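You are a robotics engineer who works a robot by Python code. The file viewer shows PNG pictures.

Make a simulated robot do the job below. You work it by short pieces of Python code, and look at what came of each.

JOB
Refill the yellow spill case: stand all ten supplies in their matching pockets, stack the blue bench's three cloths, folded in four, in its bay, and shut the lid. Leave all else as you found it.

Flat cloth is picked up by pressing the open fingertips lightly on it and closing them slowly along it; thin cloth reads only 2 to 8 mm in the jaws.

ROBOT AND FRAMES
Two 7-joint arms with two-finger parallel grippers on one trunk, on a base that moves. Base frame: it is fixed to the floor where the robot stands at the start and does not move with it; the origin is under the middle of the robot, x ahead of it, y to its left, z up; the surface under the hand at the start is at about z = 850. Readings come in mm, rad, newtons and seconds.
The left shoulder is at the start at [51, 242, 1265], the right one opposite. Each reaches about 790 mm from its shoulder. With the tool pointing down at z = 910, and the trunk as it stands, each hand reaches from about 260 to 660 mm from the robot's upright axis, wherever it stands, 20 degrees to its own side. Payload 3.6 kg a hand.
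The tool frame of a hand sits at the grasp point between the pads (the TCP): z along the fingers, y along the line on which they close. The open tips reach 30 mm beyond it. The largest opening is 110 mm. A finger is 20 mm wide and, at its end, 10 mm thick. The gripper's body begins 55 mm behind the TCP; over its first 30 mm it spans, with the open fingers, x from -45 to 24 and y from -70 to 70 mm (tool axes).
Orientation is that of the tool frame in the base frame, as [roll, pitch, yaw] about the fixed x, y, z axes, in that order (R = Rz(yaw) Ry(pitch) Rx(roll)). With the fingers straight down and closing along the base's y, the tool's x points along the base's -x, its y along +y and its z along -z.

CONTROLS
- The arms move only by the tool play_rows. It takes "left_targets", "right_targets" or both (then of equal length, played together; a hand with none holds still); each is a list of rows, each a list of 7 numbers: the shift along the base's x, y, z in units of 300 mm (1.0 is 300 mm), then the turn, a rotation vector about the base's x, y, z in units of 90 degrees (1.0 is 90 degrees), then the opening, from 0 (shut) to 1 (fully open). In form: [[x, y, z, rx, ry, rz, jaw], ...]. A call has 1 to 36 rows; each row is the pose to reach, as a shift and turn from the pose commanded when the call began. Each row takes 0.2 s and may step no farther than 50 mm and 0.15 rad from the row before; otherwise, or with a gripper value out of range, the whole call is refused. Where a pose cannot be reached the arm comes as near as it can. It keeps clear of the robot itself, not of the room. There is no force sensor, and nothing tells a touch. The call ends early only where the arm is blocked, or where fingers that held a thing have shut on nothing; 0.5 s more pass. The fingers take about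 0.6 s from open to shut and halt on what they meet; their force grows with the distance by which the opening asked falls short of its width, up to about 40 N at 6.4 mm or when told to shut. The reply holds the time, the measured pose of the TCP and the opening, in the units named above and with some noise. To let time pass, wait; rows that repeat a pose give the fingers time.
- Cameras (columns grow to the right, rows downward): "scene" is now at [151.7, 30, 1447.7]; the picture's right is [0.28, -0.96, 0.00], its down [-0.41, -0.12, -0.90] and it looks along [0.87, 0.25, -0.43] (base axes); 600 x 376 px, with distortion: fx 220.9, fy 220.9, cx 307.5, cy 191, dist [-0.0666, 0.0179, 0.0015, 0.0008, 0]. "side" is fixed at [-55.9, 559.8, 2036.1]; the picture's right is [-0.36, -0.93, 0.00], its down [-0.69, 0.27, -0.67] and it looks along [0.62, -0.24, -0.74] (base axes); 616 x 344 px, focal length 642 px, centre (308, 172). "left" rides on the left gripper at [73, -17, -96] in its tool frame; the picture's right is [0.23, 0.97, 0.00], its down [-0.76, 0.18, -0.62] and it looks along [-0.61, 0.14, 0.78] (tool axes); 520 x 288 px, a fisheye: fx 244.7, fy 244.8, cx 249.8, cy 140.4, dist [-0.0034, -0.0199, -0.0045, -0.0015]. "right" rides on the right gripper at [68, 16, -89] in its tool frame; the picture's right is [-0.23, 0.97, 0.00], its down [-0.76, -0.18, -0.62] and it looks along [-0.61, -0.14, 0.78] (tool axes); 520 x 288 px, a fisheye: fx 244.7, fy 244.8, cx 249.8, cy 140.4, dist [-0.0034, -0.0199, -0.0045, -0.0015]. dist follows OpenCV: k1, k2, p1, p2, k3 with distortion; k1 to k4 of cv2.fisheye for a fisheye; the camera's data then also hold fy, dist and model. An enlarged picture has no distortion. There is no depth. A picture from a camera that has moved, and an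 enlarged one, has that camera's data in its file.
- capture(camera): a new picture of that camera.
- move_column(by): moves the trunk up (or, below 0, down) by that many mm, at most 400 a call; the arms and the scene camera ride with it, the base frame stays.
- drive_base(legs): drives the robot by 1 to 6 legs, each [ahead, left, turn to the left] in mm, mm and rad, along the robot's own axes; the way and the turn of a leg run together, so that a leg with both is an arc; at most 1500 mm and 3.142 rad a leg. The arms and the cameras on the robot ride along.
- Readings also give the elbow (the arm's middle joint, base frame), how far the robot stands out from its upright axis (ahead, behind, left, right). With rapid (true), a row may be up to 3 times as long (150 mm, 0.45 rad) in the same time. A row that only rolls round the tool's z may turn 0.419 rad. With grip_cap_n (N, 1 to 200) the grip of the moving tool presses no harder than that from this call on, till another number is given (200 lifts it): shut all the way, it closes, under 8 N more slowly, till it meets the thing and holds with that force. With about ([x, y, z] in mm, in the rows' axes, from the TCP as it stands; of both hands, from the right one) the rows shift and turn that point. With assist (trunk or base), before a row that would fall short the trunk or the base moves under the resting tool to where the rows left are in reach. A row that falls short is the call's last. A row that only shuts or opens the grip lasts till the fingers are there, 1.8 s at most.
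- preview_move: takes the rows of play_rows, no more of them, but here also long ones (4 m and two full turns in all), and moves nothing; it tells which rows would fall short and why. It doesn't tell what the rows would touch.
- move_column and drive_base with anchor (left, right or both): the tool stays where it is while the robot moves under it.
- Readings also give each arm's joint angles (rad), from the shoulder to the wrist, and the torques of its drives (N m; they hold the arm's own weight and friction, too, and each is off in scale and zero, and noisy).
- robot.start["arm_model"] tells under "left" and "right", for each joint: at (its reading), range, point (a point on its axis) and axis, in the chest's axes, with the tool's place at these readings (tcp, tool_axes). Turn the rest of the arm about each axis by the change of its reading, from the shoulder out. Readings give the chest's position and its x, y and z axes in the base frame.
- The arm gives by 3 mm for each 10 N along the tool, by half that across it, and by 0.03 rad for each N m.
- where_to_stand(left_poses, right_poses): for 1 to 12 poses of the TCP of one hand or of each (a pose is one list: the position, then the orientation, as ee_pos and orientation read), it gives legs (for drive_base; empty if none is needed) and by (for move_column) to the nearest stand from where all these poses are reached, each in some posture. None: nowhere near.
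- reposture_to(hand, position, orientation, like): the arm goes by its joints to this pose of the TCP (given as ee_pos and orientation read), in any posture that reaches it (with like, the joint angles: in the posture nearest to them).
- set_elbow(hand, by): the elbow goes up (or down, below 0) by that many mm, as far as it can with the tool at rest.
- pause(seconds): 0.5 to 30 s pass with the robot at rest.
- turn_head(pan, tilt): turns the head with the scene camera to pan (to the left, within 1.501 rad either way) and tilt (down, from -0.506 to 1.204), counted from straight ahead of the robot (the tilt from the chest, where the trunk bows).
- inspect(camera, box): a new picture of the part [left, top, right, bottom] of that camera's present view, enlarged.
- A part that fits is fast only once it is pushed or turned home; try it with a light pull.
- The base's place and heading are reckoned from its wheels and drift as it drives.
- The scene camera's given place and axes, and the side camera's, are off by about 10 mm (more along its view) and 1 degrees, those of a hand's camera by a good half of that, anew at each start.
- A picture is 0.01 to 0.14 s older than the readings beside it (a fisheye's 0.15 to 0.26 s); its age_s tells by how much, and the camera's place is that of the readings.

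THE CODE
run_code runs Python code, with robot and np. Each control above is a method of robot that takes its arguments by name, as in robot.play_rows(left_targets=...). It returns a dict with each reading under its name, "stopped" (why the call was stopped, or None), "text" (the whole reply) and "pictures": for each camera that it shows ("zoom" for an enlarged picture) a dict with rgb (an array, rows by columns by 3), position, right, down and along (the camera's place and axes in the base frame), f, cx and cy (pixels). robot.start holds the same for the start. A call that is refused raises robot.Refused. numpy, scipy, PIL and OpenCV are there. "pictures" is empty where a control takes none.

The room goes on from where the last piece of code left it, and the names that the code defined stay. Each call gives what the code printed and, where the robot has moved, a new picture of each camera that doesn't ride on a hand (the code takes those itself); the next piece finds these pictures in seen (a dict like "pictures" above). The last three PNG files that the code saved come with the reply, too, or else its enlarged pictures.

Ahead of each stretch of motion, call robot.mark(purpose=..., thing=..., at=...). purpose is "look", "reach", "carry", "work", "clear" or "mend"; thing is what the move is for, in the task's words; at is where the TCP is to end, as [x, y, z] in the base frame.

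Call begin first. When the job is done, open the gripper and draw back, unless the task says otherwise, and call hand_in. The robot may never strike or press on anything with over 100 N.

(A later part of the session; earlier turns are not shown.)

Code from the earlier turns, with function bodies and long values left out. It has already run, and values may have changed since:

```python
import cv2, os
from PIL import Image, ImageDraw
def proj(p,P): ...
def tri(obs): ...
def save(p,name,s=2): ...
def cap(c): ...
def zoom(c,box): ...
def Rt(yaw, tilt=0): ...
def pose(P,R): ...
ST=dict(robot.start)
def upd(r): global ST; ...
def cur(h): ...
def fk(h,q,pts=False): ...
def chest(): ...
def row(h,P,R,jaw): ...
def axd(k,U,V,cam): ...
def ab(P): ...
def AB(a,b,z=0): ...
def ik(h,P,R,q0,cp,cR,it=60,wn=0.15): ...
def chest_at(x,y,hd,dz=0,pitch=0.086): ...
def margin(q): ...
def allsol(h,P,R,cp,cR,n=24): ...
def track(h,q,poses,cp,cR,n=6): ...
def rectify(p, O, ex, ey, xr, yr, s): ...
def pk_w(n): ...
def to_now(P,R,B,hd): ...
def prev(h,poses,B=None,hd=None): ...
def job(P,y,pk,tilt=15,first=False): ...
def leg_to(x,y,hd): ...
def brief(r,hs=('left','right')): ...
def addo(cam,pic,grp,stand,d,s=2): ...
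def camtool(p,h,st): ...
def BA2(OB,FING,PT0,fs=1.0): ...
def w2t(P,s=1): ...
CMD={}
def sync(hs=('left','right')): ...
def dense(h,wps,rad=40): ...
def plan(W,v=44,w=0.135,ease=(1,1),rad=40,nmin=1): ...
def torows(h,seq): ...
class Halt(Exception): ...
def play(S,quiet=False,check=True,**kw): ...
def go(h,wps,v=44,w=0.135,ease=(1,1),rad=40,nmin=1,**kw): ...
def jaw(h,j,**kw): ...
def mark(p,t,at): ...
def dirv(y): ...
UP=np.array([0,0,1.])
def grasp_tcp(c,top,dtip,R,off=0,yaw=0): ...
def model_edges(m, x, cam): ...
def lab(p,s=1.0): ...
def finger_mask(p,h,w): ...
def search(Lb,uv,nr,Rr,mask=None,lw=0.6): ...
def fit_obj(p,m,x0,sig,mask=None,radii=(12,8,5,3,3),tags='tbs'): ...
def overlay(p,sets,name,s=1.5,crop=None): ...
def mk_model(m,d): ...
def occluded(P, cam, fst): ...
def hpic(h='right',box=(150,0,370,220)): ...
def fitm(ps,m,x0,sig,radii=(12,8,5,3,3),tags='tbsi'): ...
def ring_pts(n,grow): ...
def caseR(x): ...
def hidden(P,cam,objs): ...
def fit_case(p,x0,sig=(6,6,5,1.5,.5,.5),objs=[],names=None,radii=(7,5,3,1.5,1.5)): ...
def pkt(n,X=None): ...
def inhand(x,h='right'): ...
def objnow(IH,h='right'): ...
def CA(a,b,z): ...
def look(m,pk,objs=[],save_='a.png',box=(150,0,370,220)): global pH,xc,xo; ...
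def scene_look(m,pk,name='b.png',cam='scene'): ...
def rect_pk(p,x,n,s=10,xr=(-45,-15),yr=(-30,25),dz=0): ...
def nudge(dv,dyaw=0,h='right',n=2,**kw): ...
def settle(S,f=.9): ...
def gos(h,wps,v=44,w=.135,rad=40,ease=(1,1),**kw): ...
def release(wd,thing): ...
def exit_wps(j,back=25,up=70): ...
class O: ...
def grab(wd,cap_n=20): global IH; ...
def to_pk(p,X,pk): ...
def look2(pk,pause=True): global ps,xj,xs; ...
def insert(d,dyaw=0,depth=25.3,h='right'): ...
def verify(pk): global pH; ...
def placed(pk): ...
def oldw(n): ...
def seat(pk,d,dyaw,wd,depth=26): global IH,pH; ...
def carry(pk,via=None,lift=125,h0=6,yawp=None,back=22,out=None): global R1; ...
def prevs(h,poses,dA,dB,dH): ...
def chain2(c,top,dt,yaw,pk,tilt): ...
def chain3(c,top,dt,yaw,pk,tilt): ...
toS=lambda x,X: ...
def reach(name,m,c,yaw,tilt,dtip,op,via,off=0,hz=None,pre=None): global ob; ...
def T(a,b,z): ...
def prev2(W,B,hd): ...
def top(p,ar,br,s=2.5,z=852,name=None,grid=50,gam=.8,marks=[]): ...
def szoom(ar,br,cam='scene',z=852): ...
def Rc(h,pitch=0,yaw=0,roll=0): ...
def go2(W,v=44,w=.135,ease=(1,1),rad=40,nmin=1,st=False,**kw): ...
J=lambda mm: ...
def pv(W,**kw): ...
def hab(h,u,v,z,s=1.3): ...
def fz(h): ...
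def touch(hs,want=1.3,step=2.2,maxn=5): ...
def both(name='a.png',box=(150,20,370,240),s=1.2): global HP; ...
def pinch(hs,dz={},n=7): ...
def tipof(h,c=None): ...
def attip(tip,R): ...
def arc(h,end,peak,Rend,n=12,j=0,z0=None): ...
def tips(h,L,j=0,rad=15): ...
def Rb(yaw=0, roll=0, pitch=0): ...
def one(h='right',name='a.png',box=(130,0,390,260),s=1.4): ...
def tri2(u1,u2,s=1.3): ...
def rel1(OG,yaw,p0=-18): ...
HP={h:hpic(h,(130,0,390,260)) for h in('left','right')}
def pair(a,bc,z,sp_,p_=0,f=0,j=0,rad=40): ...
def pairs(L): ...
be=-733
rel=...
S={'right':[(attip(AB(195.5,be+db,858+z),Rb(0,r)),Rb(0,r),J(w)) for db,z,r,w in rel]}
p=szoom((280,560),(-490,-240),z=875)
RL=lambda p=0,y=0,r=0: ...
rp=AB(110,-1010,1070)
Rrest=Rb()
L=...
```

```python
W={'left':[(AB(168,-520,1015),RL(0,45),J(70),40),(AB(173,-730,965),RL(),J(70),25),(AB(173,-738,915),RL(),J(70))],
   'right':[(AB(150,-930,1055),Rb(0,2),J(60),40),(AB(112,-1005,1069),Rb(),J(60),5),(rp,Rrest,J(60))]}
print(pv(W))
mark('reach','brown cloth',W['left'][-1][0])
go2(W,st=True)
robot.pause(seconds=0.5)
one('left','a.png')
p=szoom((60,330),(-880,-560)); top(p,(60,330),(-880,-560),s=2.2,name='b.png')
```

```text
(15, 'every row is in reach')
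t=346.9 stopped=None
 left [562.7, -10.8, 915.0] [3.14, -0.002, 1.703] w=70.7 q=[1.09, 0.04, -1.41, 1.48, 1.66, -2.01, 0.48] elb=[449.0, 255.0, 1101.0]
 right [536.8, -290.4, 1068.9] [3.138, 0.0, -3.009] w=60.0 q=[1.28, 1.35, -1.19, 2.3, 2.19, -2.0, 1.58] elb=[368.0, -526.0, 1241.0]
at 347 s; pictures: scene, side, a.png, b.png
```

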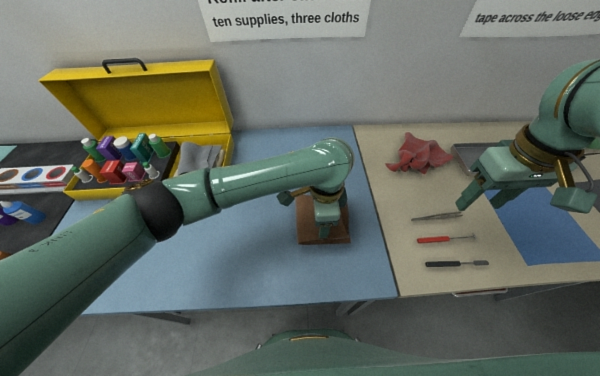

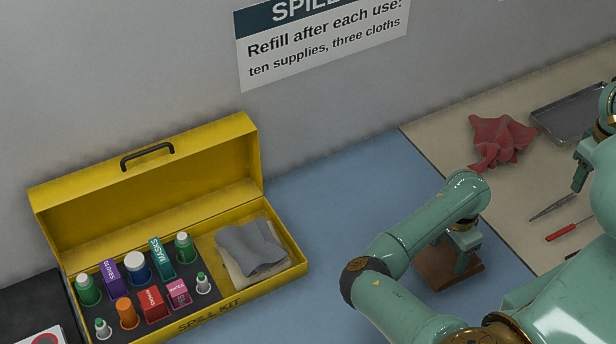

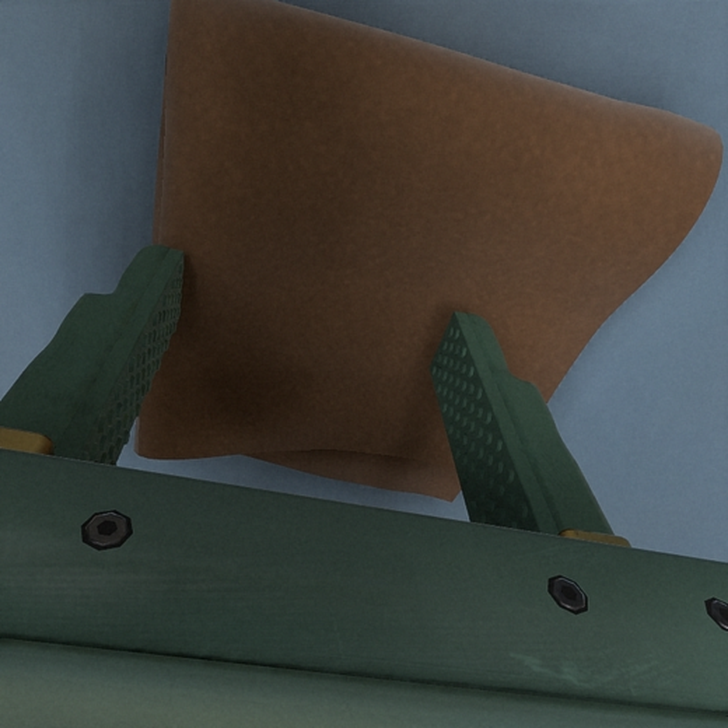

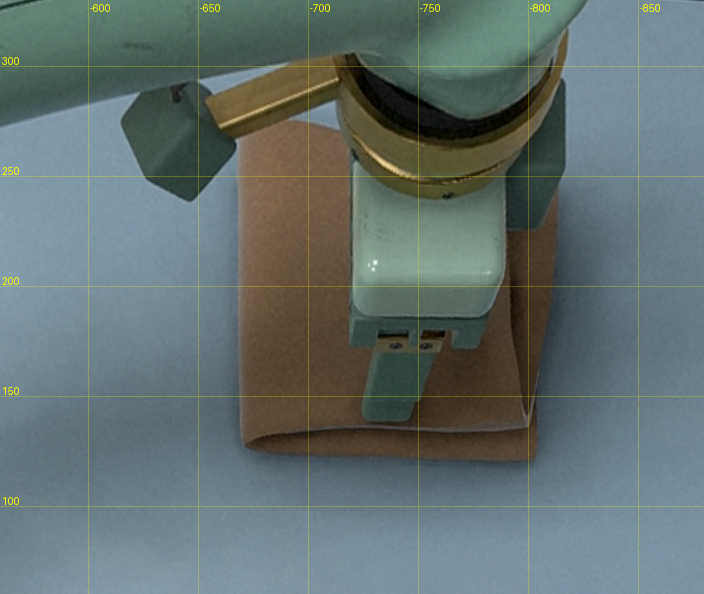

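```python
for u,v,z in [(162,150,872),(155,240,872),(138,455,872),(240,456,870),(425,460,866),(455,500,858),(720,150,868),(590,340,866),(480,62,866)]: print((u,v),np.round(hab('left',u,v,z,1.4),1))
```

```text
(162, 150) [ 128.  -707.6]
(155, 240) [ 127.2 -730.8]
(138, 455) [ 124.4 -813.3]
(240, 456) [ 160.3 -807.5]
(425, 460) [ 229.4 -797.6]
(455, 500) [ 254.4 -824.7]
(720, 150) [ 263.2 -676.3]
(590, 340) [ 262.5 -734.9]
(480, 62) [ 197.3 -673.1]
at 347 s; pictures: none, as the robot has not moved
```

```python
mark('reach','brown cloth',AB(173,-739,892))
play({'left':[(AB(173,-739,902),RL(),J(70)),(AB(173,-739,894),RL(),J(70)),(AB(173,-739,892.5),RL(),J(70))]},quiet=True)
touch(['left'],want=2.6)
Pp=CMD['left'][0].copy()
try: pinch(['left'],n=9)
except Halt as e: print(e)
robot.pause(seconds=0.5)
one('left','a.png')
p=szoom((60,330),(-880,-560)); top(p,(60,330),(-880,-560),s=2.2,name='b.png')
p=szoom((80,300),(-850,-600),'side'); save(p,'c.png',1.5)
```

```text
{'left': (np.float64(892.5), np.float64(3.0), [8.3, -3.9, 3.4, 2.6])}
t=351.6 stopped=None
 left [562.5, -11.8, 896.6] [3.138, 0.004, 1.705] w=15.2 q=[1.05, 0.03, -1.41, 1.44, 1.6, -1.96, 0.44] elb=[443.0, 253.0, 1092.0]
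at 352 s; pictures: scene, side, a.png, b.png, c.png
```

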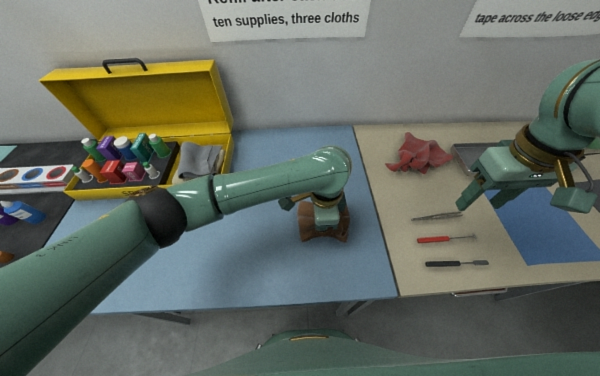

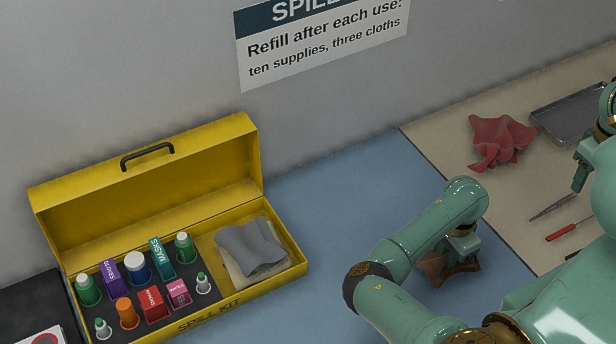

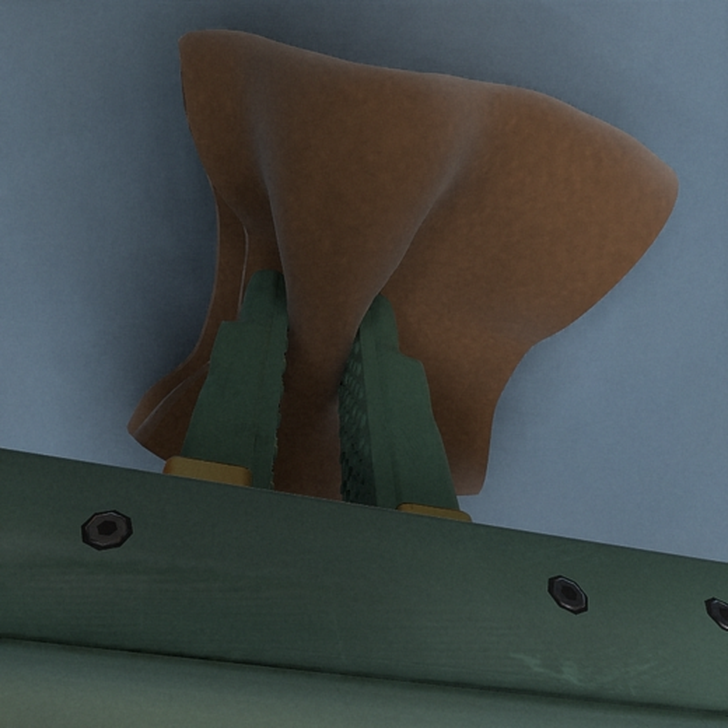

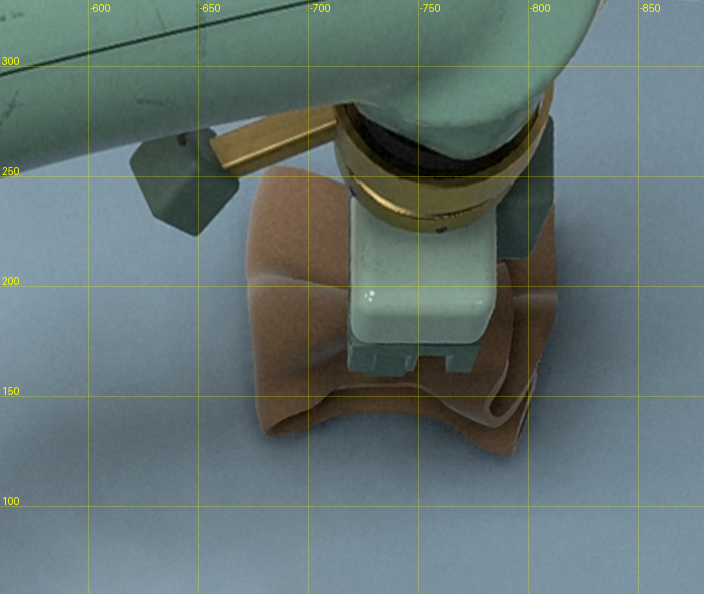

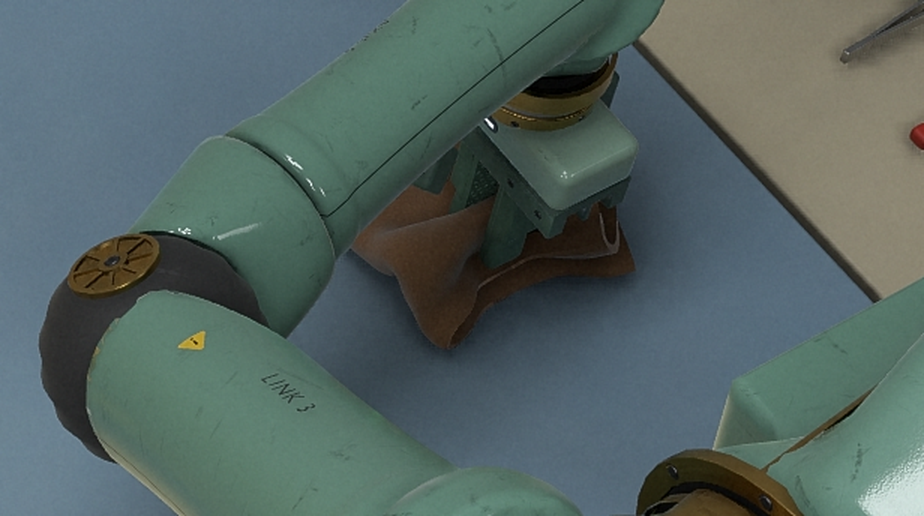

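```python
mark('carry','brown cloth',attip(AB(388,-375,900),RL(7)))
W={'left':tips('left',[(176,-739,905,RL(2)),(190,-730,965,RL(10)),(225,-660,1005,RL(18))],0,25)}
go2(W,v=34,st=True)
robot.pause(seconds=0.5)
one('left','a.png')
p=szoom((120,330),(-780,-540),z=950); save(p,'b.png',1.2)
p=szoom((120,330),(-780,-540),'side',z=950); save(p,'c.png',1.5)
```

```text
t=354.2 stopped=None
 left [595.3, 72.7, 1034.1] [2.829, 0.003, 1.703] w=14.8 q=[1.3, 0.31, -1.35, 1.9, 1.72, -2.18, 0.66] elb=[461.0, 341.0, 1165.0]
at 355 s; pictures: scene, side, a.png, b.png, c.png
```

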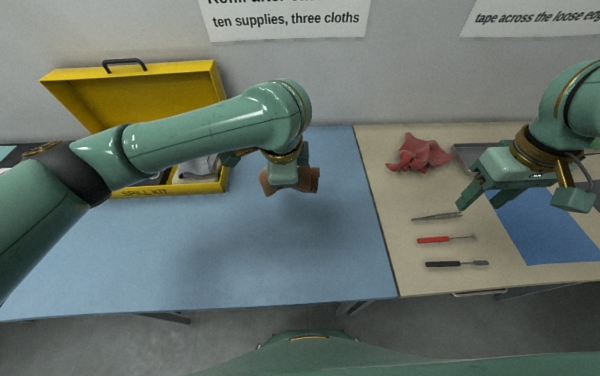

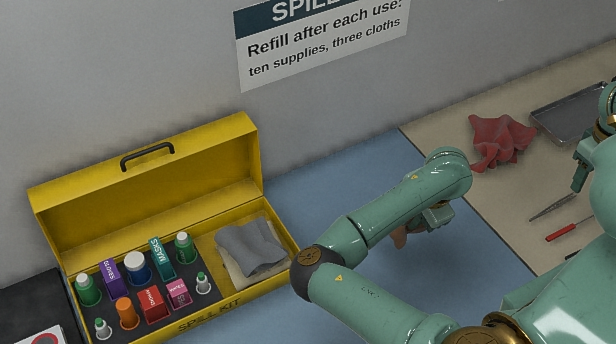

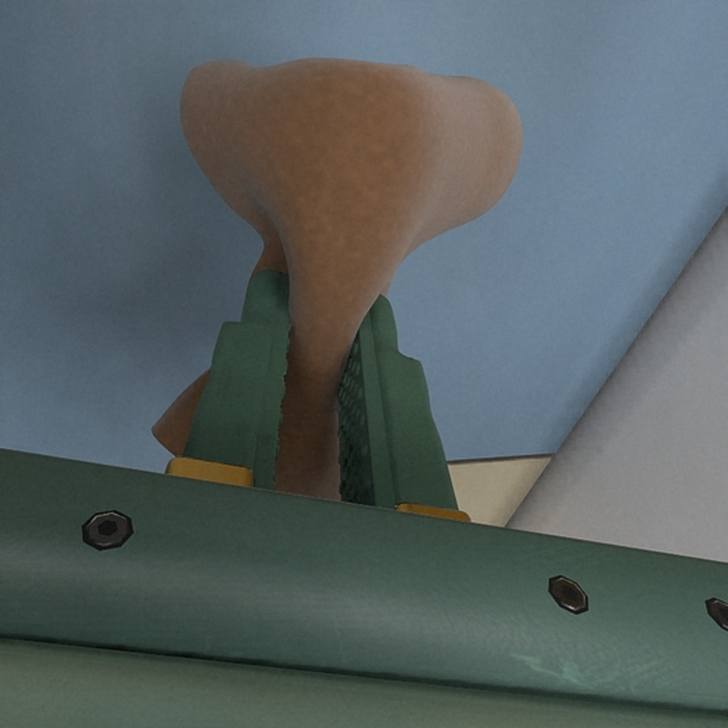

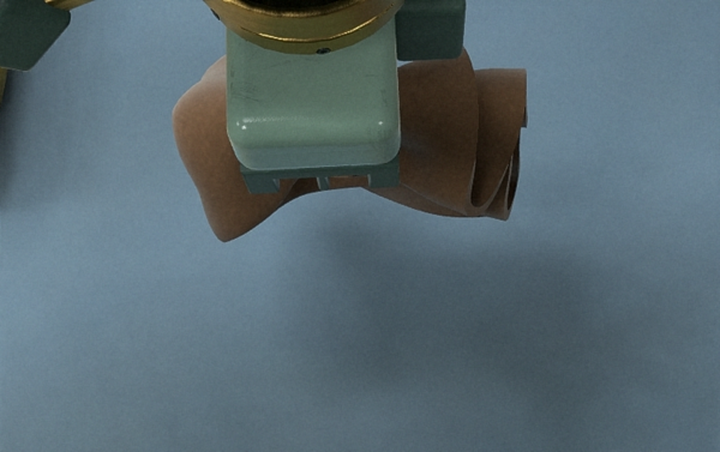

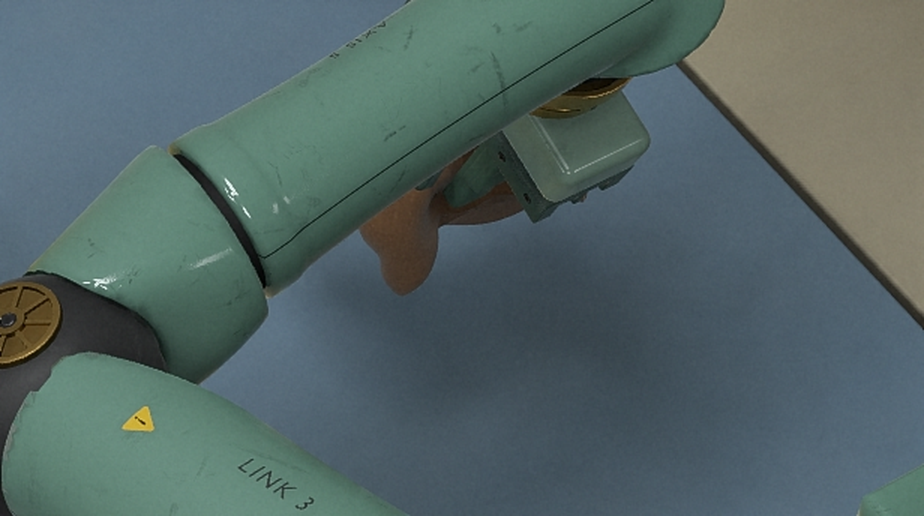

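```python
W={'left':tips('left',[(330,-520,1020,RL(25)),(415,-400,1012,RL(30)),(428,-377,1000,RL(30))],0,35)}
go2(W,v=40,st=True)
robot.pause(seconds=0.5)
one('left','a.png')
p=szoom((300,540),(-490,-260),z=930); save(p,'b.png',1.2)
p=szoom((300,540),(-490,-260),'side',z=930); save(p,'c.png',1.5)
```

```text
t=358.0 stopped=None
 left [753.5, 378.4, 1026.0] [2.616, 0.004, 1.7] w=14.4 q=[1.14, 0.72, -0.96, 1.39, 1.32, -1.52, -0.59] elb=[384.0, 452.0, 1157.0]
at 359 s; pictures: scene, side, a.png, b.png, c.png
```

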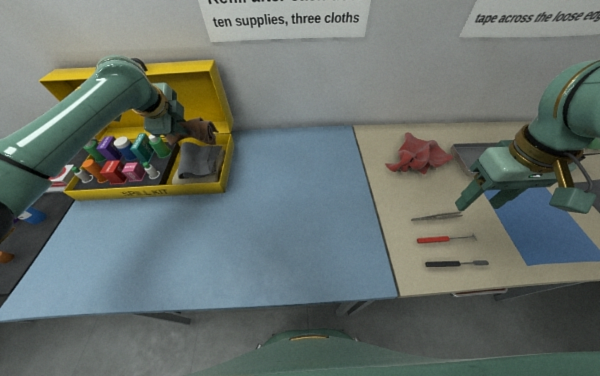

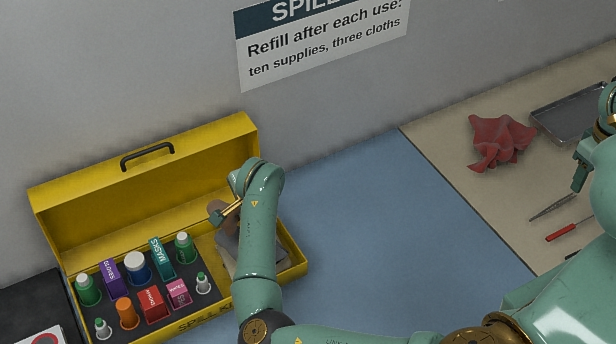

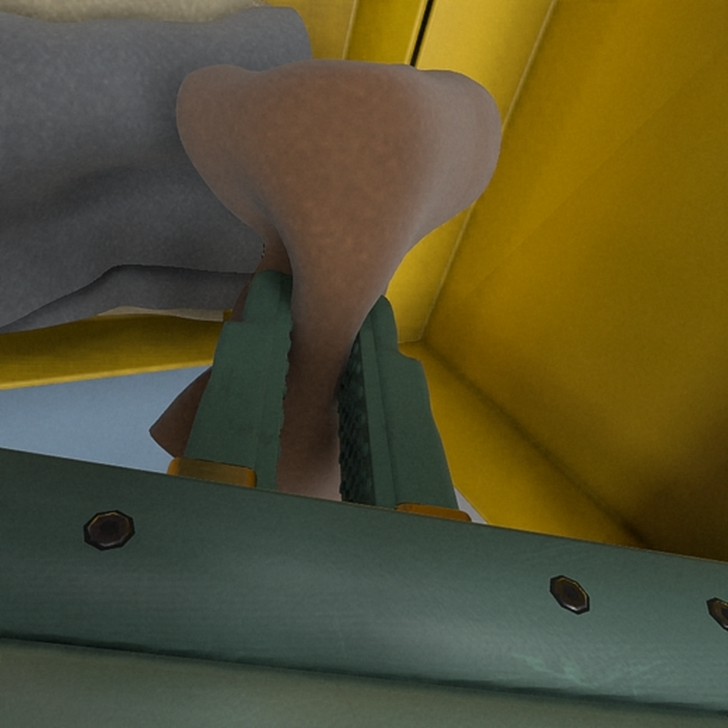

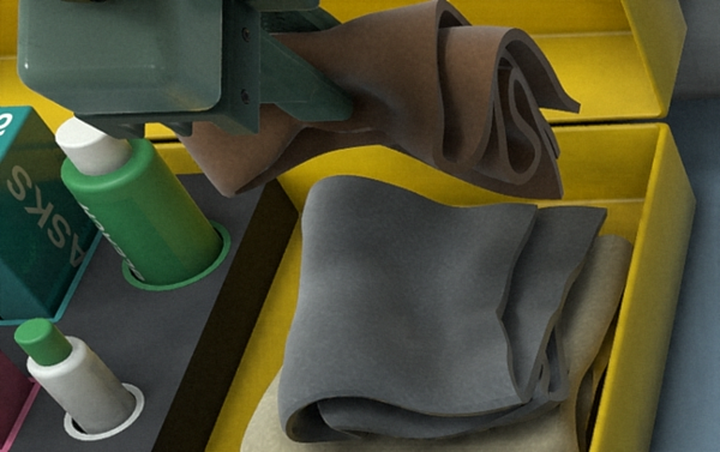

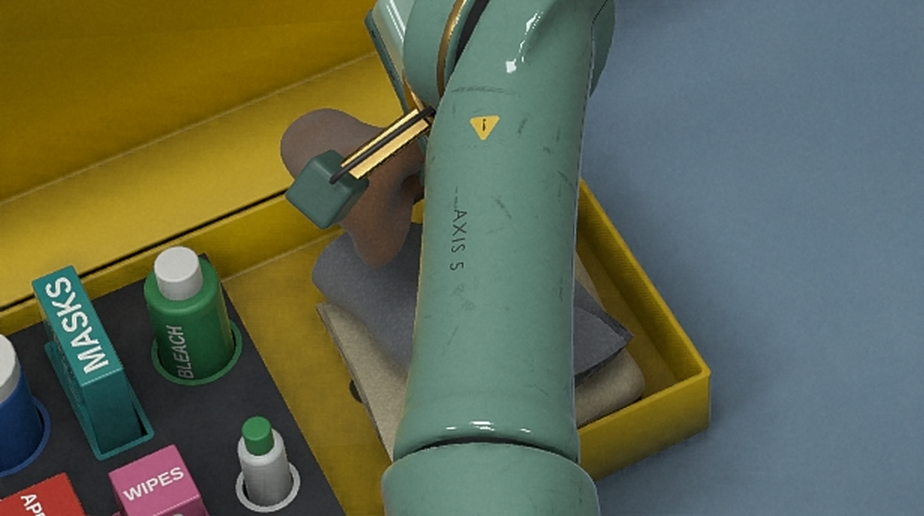

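```python
ps=szoom((300,540),(-490,-260),z=930); pd=szoom((300,540),(-490,-260),'side',z=930); ph=HP['left']
def T(*obs):
    r=tri(*[list(x) for x in zip(*obs)]) if False else None
def ray_(p,u,v):
    d=np.array(p['along'])+np.array(p['right'])*(u-p['cx'])/p['f']+np.array(p['down'])*(v-p['cy'])/p.get('fy',p['f']); return np.array(p['position'],float),d/np.linalg.norm(d)
def T(*obs):
    A=np.zeros((3,3)); b=np.zeros(3); Rs=[ray_(p,u/s,v/s) for p,u,v,s in obs]
    for o,d in Rs: M=np.eye(3)-np.outer(d,d); A+=M; b+=M@o
    X=np.linalg.solve(A,b); e=[np.linalg.norm(np.cross(X-o,d)) for o,d in Rs]
    return np.round(np.r_[ab(X),X[2]],1),np.round(e,1)
print('near-left',T((ps,230,195,1.2),(pd,385,265,1.5)),T((ph,182,100,1.4),(ps,230,195,1.2)))
print('far-left',T((ph,495,120,1.4),(pd,305,120,1.5)))
print('near-right',T((ph,150,432,1.4),(ps,505,195,1.2)),T((ph,150,432,1.4),(ps,562,197,1.2)))
print('grey far-left',T((ph,295,12,1.4),(ps,325,178,1.2)))
```

```text
near-left (array([ 396. , -329.3,  963.4]), array([1.4, 1.4])) (array([ 395.9, -333.1,  966.3]), array([4.4, 4.4]))
far-left (array([ 480. , -325.7,  987.8]), array([0.6, 0.6]))
near-right (array([ 391.4, -437.5,  965.4]), array([4.9, 4.9])) (array([ 398.3, -452.9,  952.9]), array([1.7, 1.7]))
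grey far-left (array([ 461. , -319.8,  907.4]), array([4.6, 4.6]))
at 359 s; pictures: 781_zoom.png, 783_zoom.png
```

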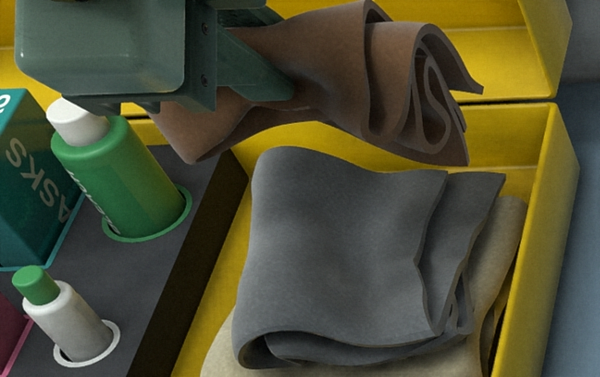

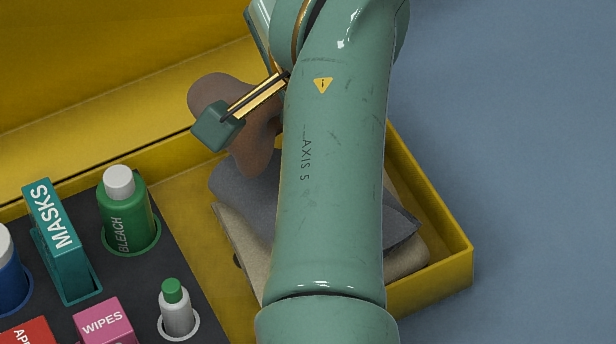

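```python
for pth in ([(430,-365,972,20),(433,-363,948,10),(428,-363,932,7),(418,-363,918,4),(409,-363,908,2),(407,-363,903,2)],[(430,-365,972,21),(431,-363,948,12),(426,-363,932,9),(417,-363,918,6),(409,-363,908,4),(407,-363,903,4)]):
    W={'left':tips('left',[(a,b,z,RL(p)) for a,b,z,p in pth],0,8)}
    print(pv(W,v=20))
```

```text
(7, 'every row is in reach')
(7, 'every row is in reach')
at 359 s; pictures: scene, side
```

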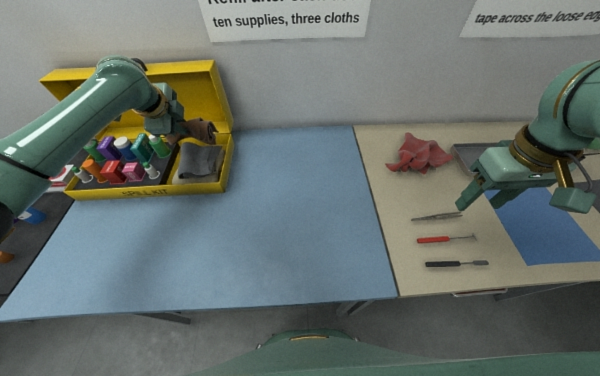

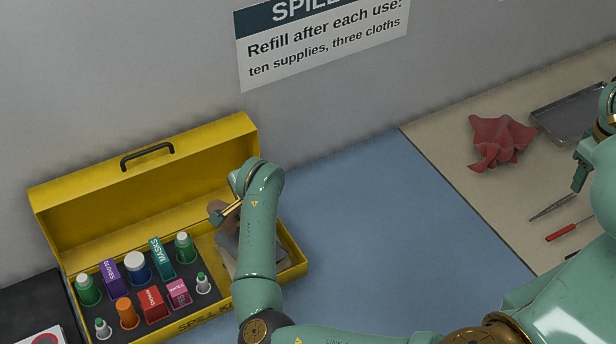

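```python
pth=[(430,-365,972,20),(433,-363,948,10),(428,-363,932,7),(418,-363,918,4),(410,-363,909,2)]
go2({'left':tips('left',[(a,b,z,RL(p)) for a,b,z,p in pth],0,8)},v=20,st=True)
robot.pause(seconds=0.5)
print(cur('left')[0][2]-CMD['left'][0][2])
one('left','a.png',box=(110,0,410,260))
p=szoom((300,540),(-490,-260),z=900); save(p,'b.png',1.2)
p=szoom((300,540),(-490,-260),'side',z=900); save(p,'c.png',1.5)
```

```text
t=360.6 stopped=None
 left [748.7, 391.2, 941.8] [3.091, -0.002, 1.698] w=14.1 q=[1.28, 0.37, -0.99, 0.56, 1.54, -1.73, -0.92] elb=[453.0, 363.0, 1170.0]
2.818275189427027
at 362 s; pictures: scene, side, a.png, b.png, c.png
```

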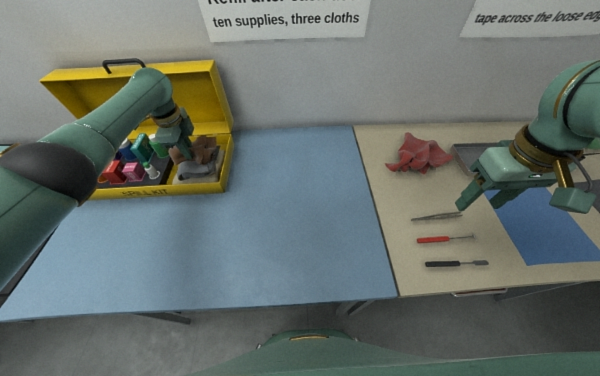

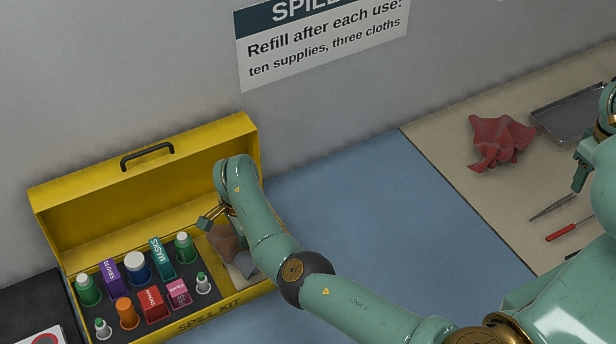

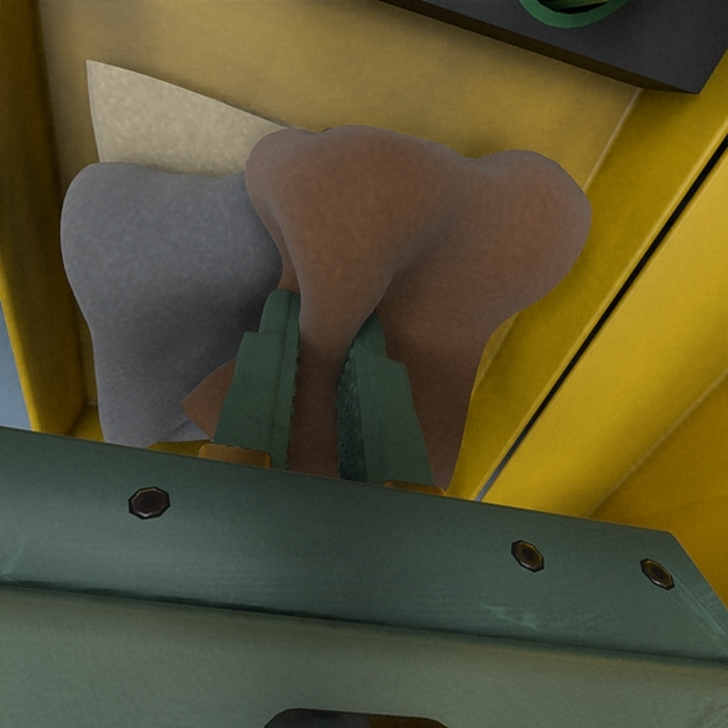

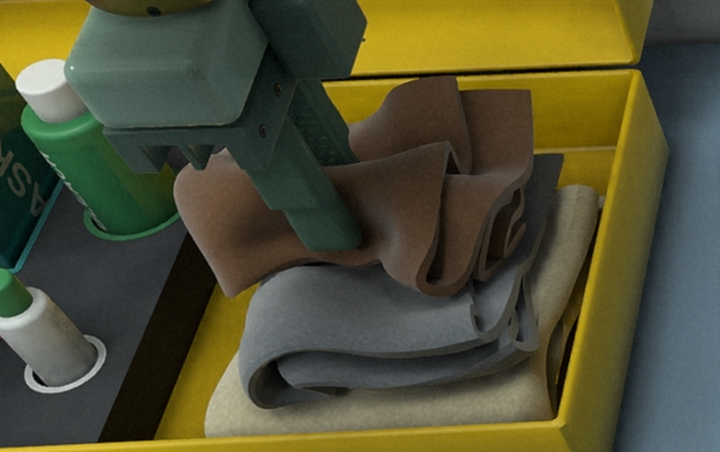

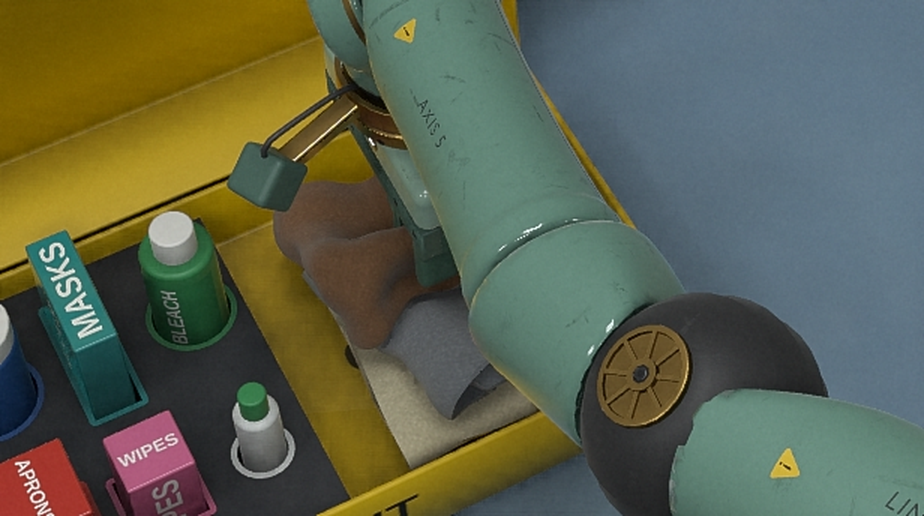

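```python
p=szoom((360,480),(-460,-370),z=905); save(p,'b.png',1.6)
ps=szoom((300,540),(-490,-260),z=900); pd=szoom((300,540),(-490,-260),'side',z=900); ph=HP['left']
print('near-left',T((ps,230,297,1.2),(pd,372,348,1.5)))
print('far-left',T((ph,585,200,1.4),(pd,282,205,1.5)))
print('grey near-left',T((ps,255,405,1.2),(pd,452,418,1.5)))
print(ST['left_joint torques'])
```

```text
near-left (array([ 382.5, -311.7,  892.6]), array([1.6, 1.6]))
far-left (array([ 506.4, -313. ,  866.8]), array([0.4, 0.4]))
grey near-left (array([ 332.2, -331.1,  883.1]), array([1.7, 1.7]))
[11.15, 1.77, 1.89, 1.61, 0.2, -0.62, -0.09]
at 366 s; pictures: b.png
```

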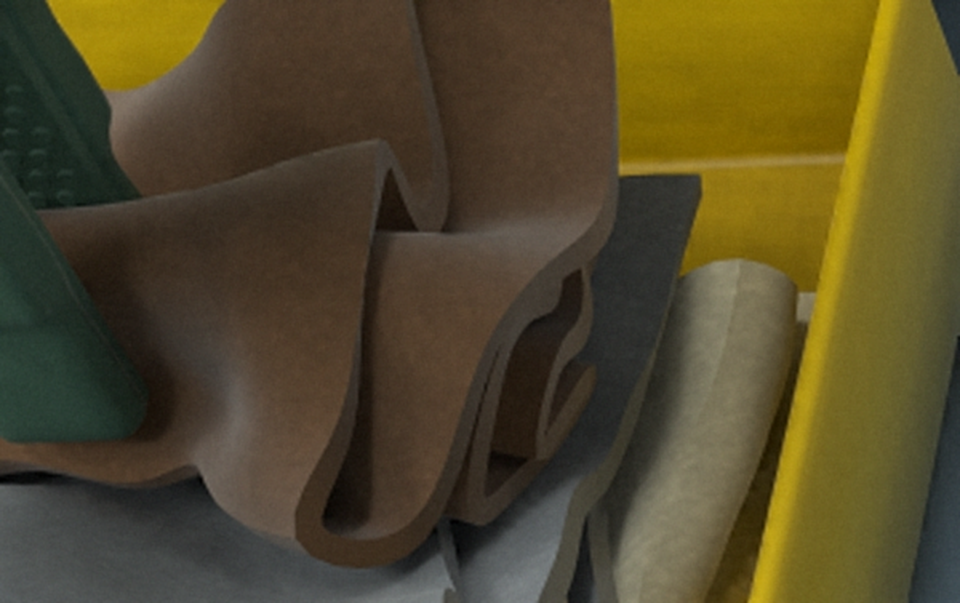

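```python
pr=cap('right'); save(pr,'a.png',1.5)
print(proj(pr,[AB(420,-430,900),AB(350,-430,900),AB(500,-430,900)]))
```

```text
[[500.  150.4]
 [508.  128.8]
 [490.1 172.1]]
at 367 s; pictures: a.png
```

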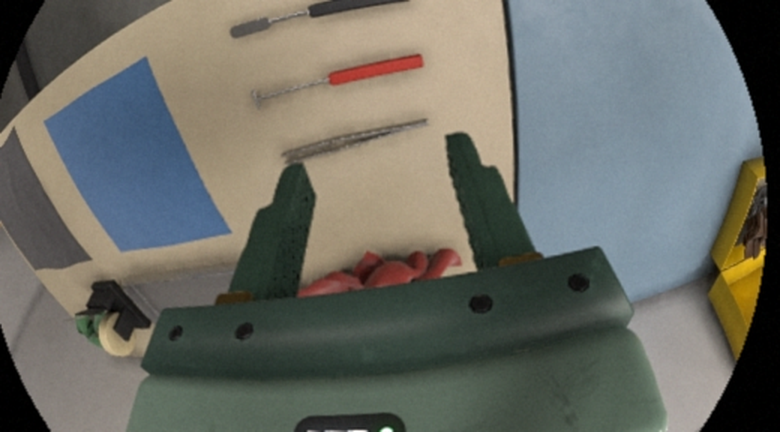

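```python
z=zoom('right',[470,115,520,185]); im=z['rgb']; im=(255*(im/255.)**.6).astype(np.uint8); save(np.rot90(im,-1).copy(),'a.png',2.0)
```

```text
at 367 s; pictures: a.png
```

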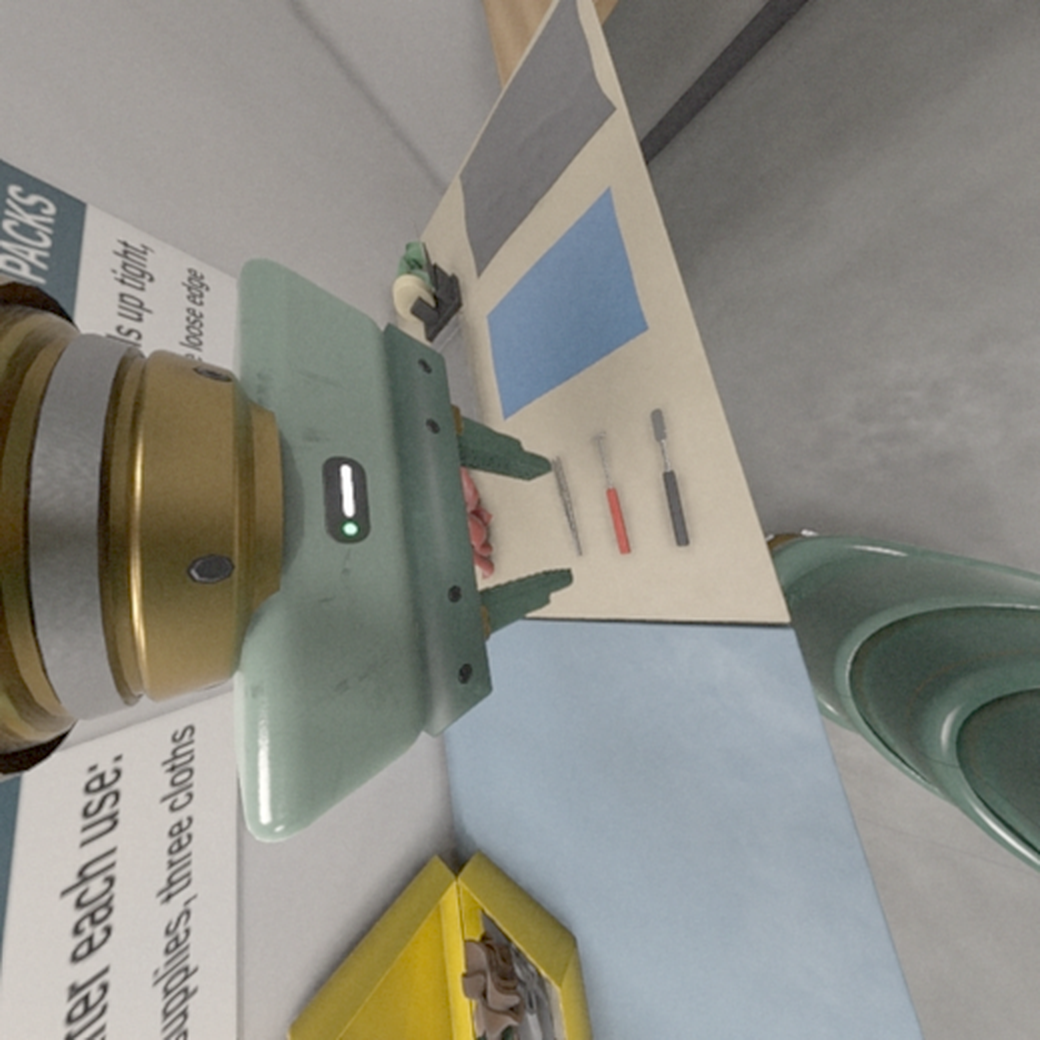

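```python
z=zoom('right',[488,134,508,166]); im=z['rgb']; print(im.shape,z['f']); im=(255*(im/255.)**.6).astype(np.uint8); save(np.rot90(im,1).copy(),'a.png',2.0)
```

```text
(520, 520, 3) 1163.9
at 367 s; pictures: a.png
```

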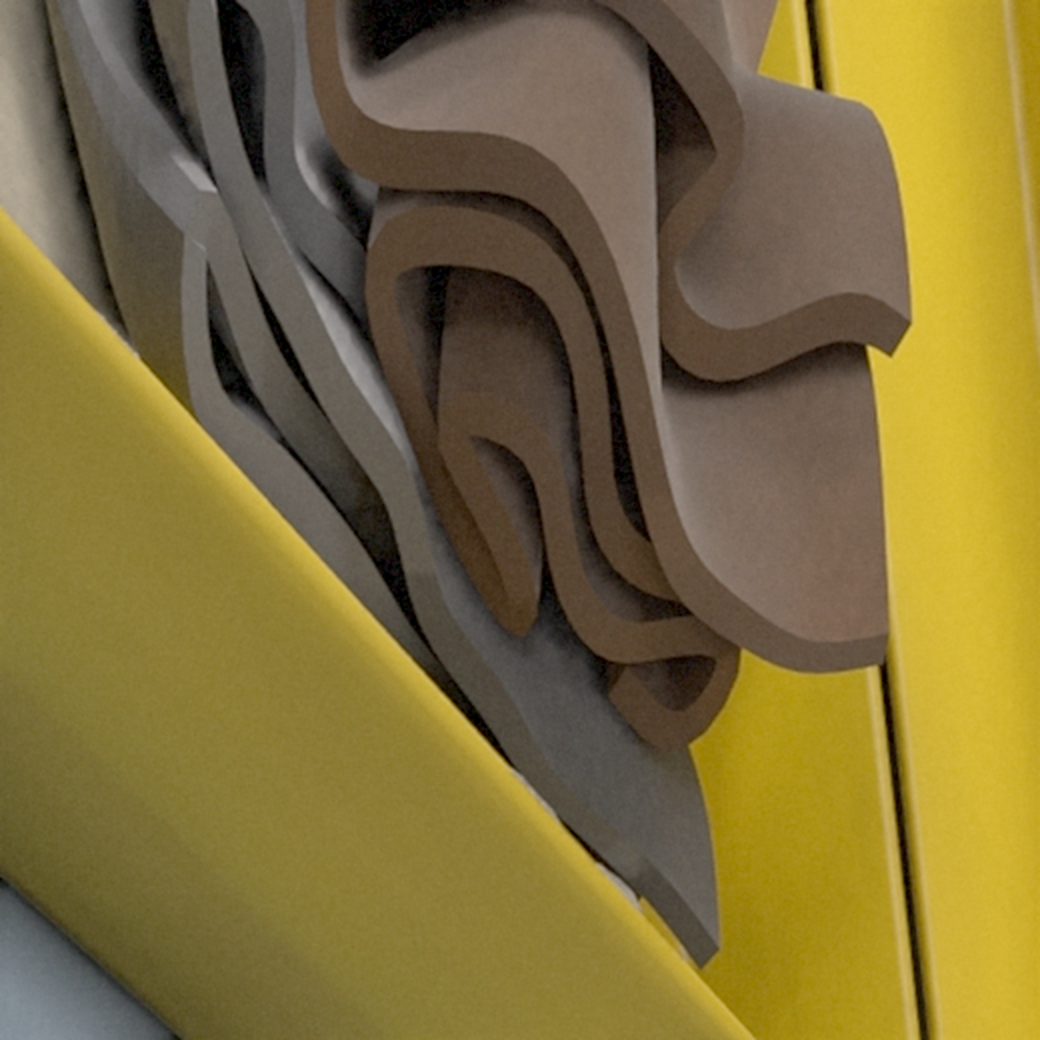

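```python
mark('mend','brown cloth',attip(AB(450,-365,1000),RL(36)))
W={'left':tips('left',[(418,-363,935,RL(8)),(436,-364,975,RL(22)),(452,-365,1003,RL(36))],0,15),
   'right':[(rp,Rb(0,5),J(60)),(rp,Rb(0,12),J(60)),(rp,Rb(0,20),J(60))]}
print(pv(W,v=30))
go2(W,v=30,st=True)
robot.pause(seconds=0.6)
def rview(c,half=22,name='a.png',s=1.6):
    pr=cap('right'); u,v=proj(pr,[c])[0]; z=zoom('right',[u-half,v-half,min(520,u+half),v+half])
    upv=np.array([np.dot(UP,z['right']),np.dot(UP,z['down'])]); ang=np.degrees(np.arctan2(upv[0],-upv[1]))
    # turn the picture upright and keep the camera data right
    im=Image.fromarray((255*(z['rgb']/255.)**.65).astype(np.uint8)).rotate(ang,center=(z['cx'],z['cy']),resample=Image.BICUBIC)
    t=np.radians(ang); r_,d_=np.array(z['right']),np.array(z['down'])
    z=dict(z); z['rgb']=np.array(im); z['right']=r_*np.cos(t)+d_*np.sin(t); z['down']=-r_*np.sin(t)+d_*np.cos(t)
    save(z,name,s); return z
zr=rview(AB(455,-430,965),26)
ps=szoom((330,560),(-490,-260),z=940); save(ps,'b.png',1.2)
one('left','c.png',box=(110,0,410,260))
```

```text
(6, 'every row is in reach')
t=368.7 stopped=None
 left [772.5, 392.5, 1027.9] [2.519, 0.002, 1.702] w=13.7 q=[1.12, 0.71, -0.92, 1.34, 1.21, -1.38, -0.67] elb=[383.0, 450.0, 1151.0]
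 right [537.1, -290.8, 1068.7] [2.796, 0.002, -3.005] w=60.0 q=[1.17, 1.51, -1.14, 2.2, 2.26, -1.6, 1.11] elb=[325.0, -543.0, 1255.0]
at 369 s; pictures: scene, side, a.png, b.png, c.png
```

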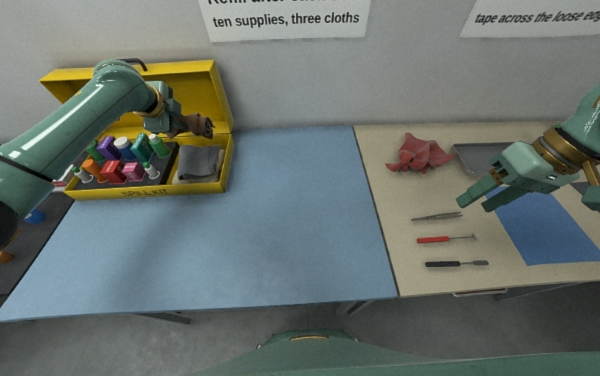

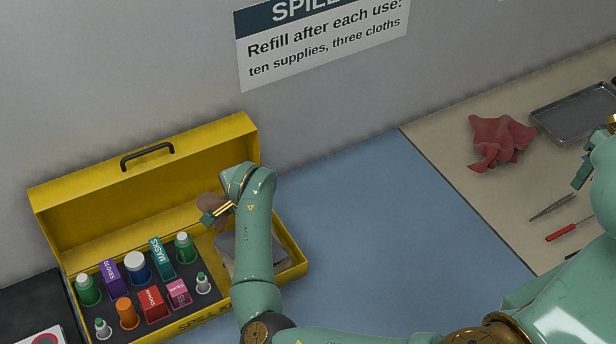

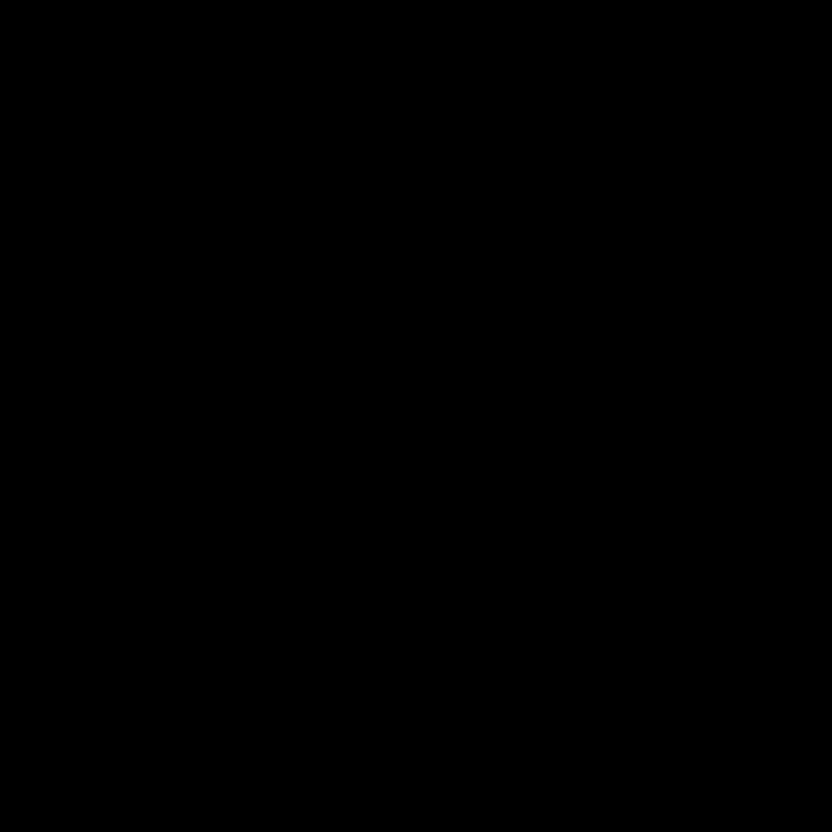

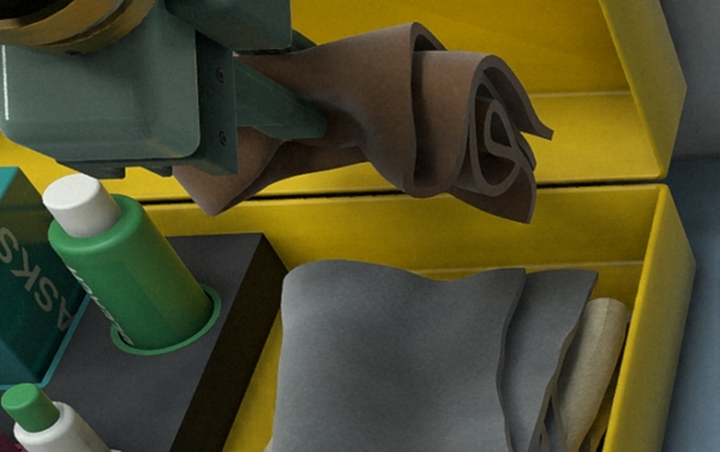

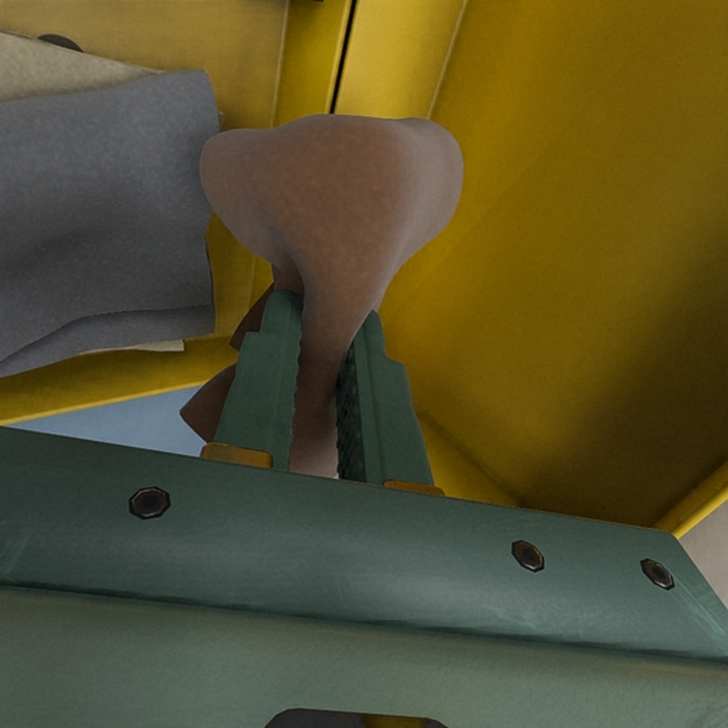

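```python
def reproj(z,c,fovmm=220,n=800):
    o=np.array(z['position'],float); al=(c-o)/np.linalg.norm(c-o); r_=np.cross(al,UP); r_/=np.linalg.norm(r_); d_=np.cross(al,r_); f=n*np.linalg.norm(c-o)/fovmm
    uu,vv=np.meshgrid(np.arange(n)-n/2,np.arange(n)-n/2); D=al+r_*(uu/f)[...,None]+d_*(vv/f)[...,None]
    w=D@np.array(z['along']); mu=z['cx']+z['f']*(D@np.array(z['right']))/w; mv=z['cy']+z.get('fy',z['f'])*(D@np.array(z['down']))/w
    im=cv2.remap(z['rgb'],mu.astype(np.float32),mv.astype(np.float32),cv2.INTER_CUBIC)
    return dict(rgb=(255*(im/255.)**.65).astype(np.uint8),position=o,right=r_,down=d_,along=al,f=f,cx=n/2,cy=n/2)
def rview(c,half=30,name='a.png',fov=220):
    pr=cap('right'); u,v=proj(pr,[c])[0]; z=zoom('right',[u-half,v-half,min(520,u+half),v+half]); q=reproj(z,c,fov); save(q,name,1); return q
zr=rview(AB(440,-430,950),34)
```

```text
at 369 s; pictures: a.png
```

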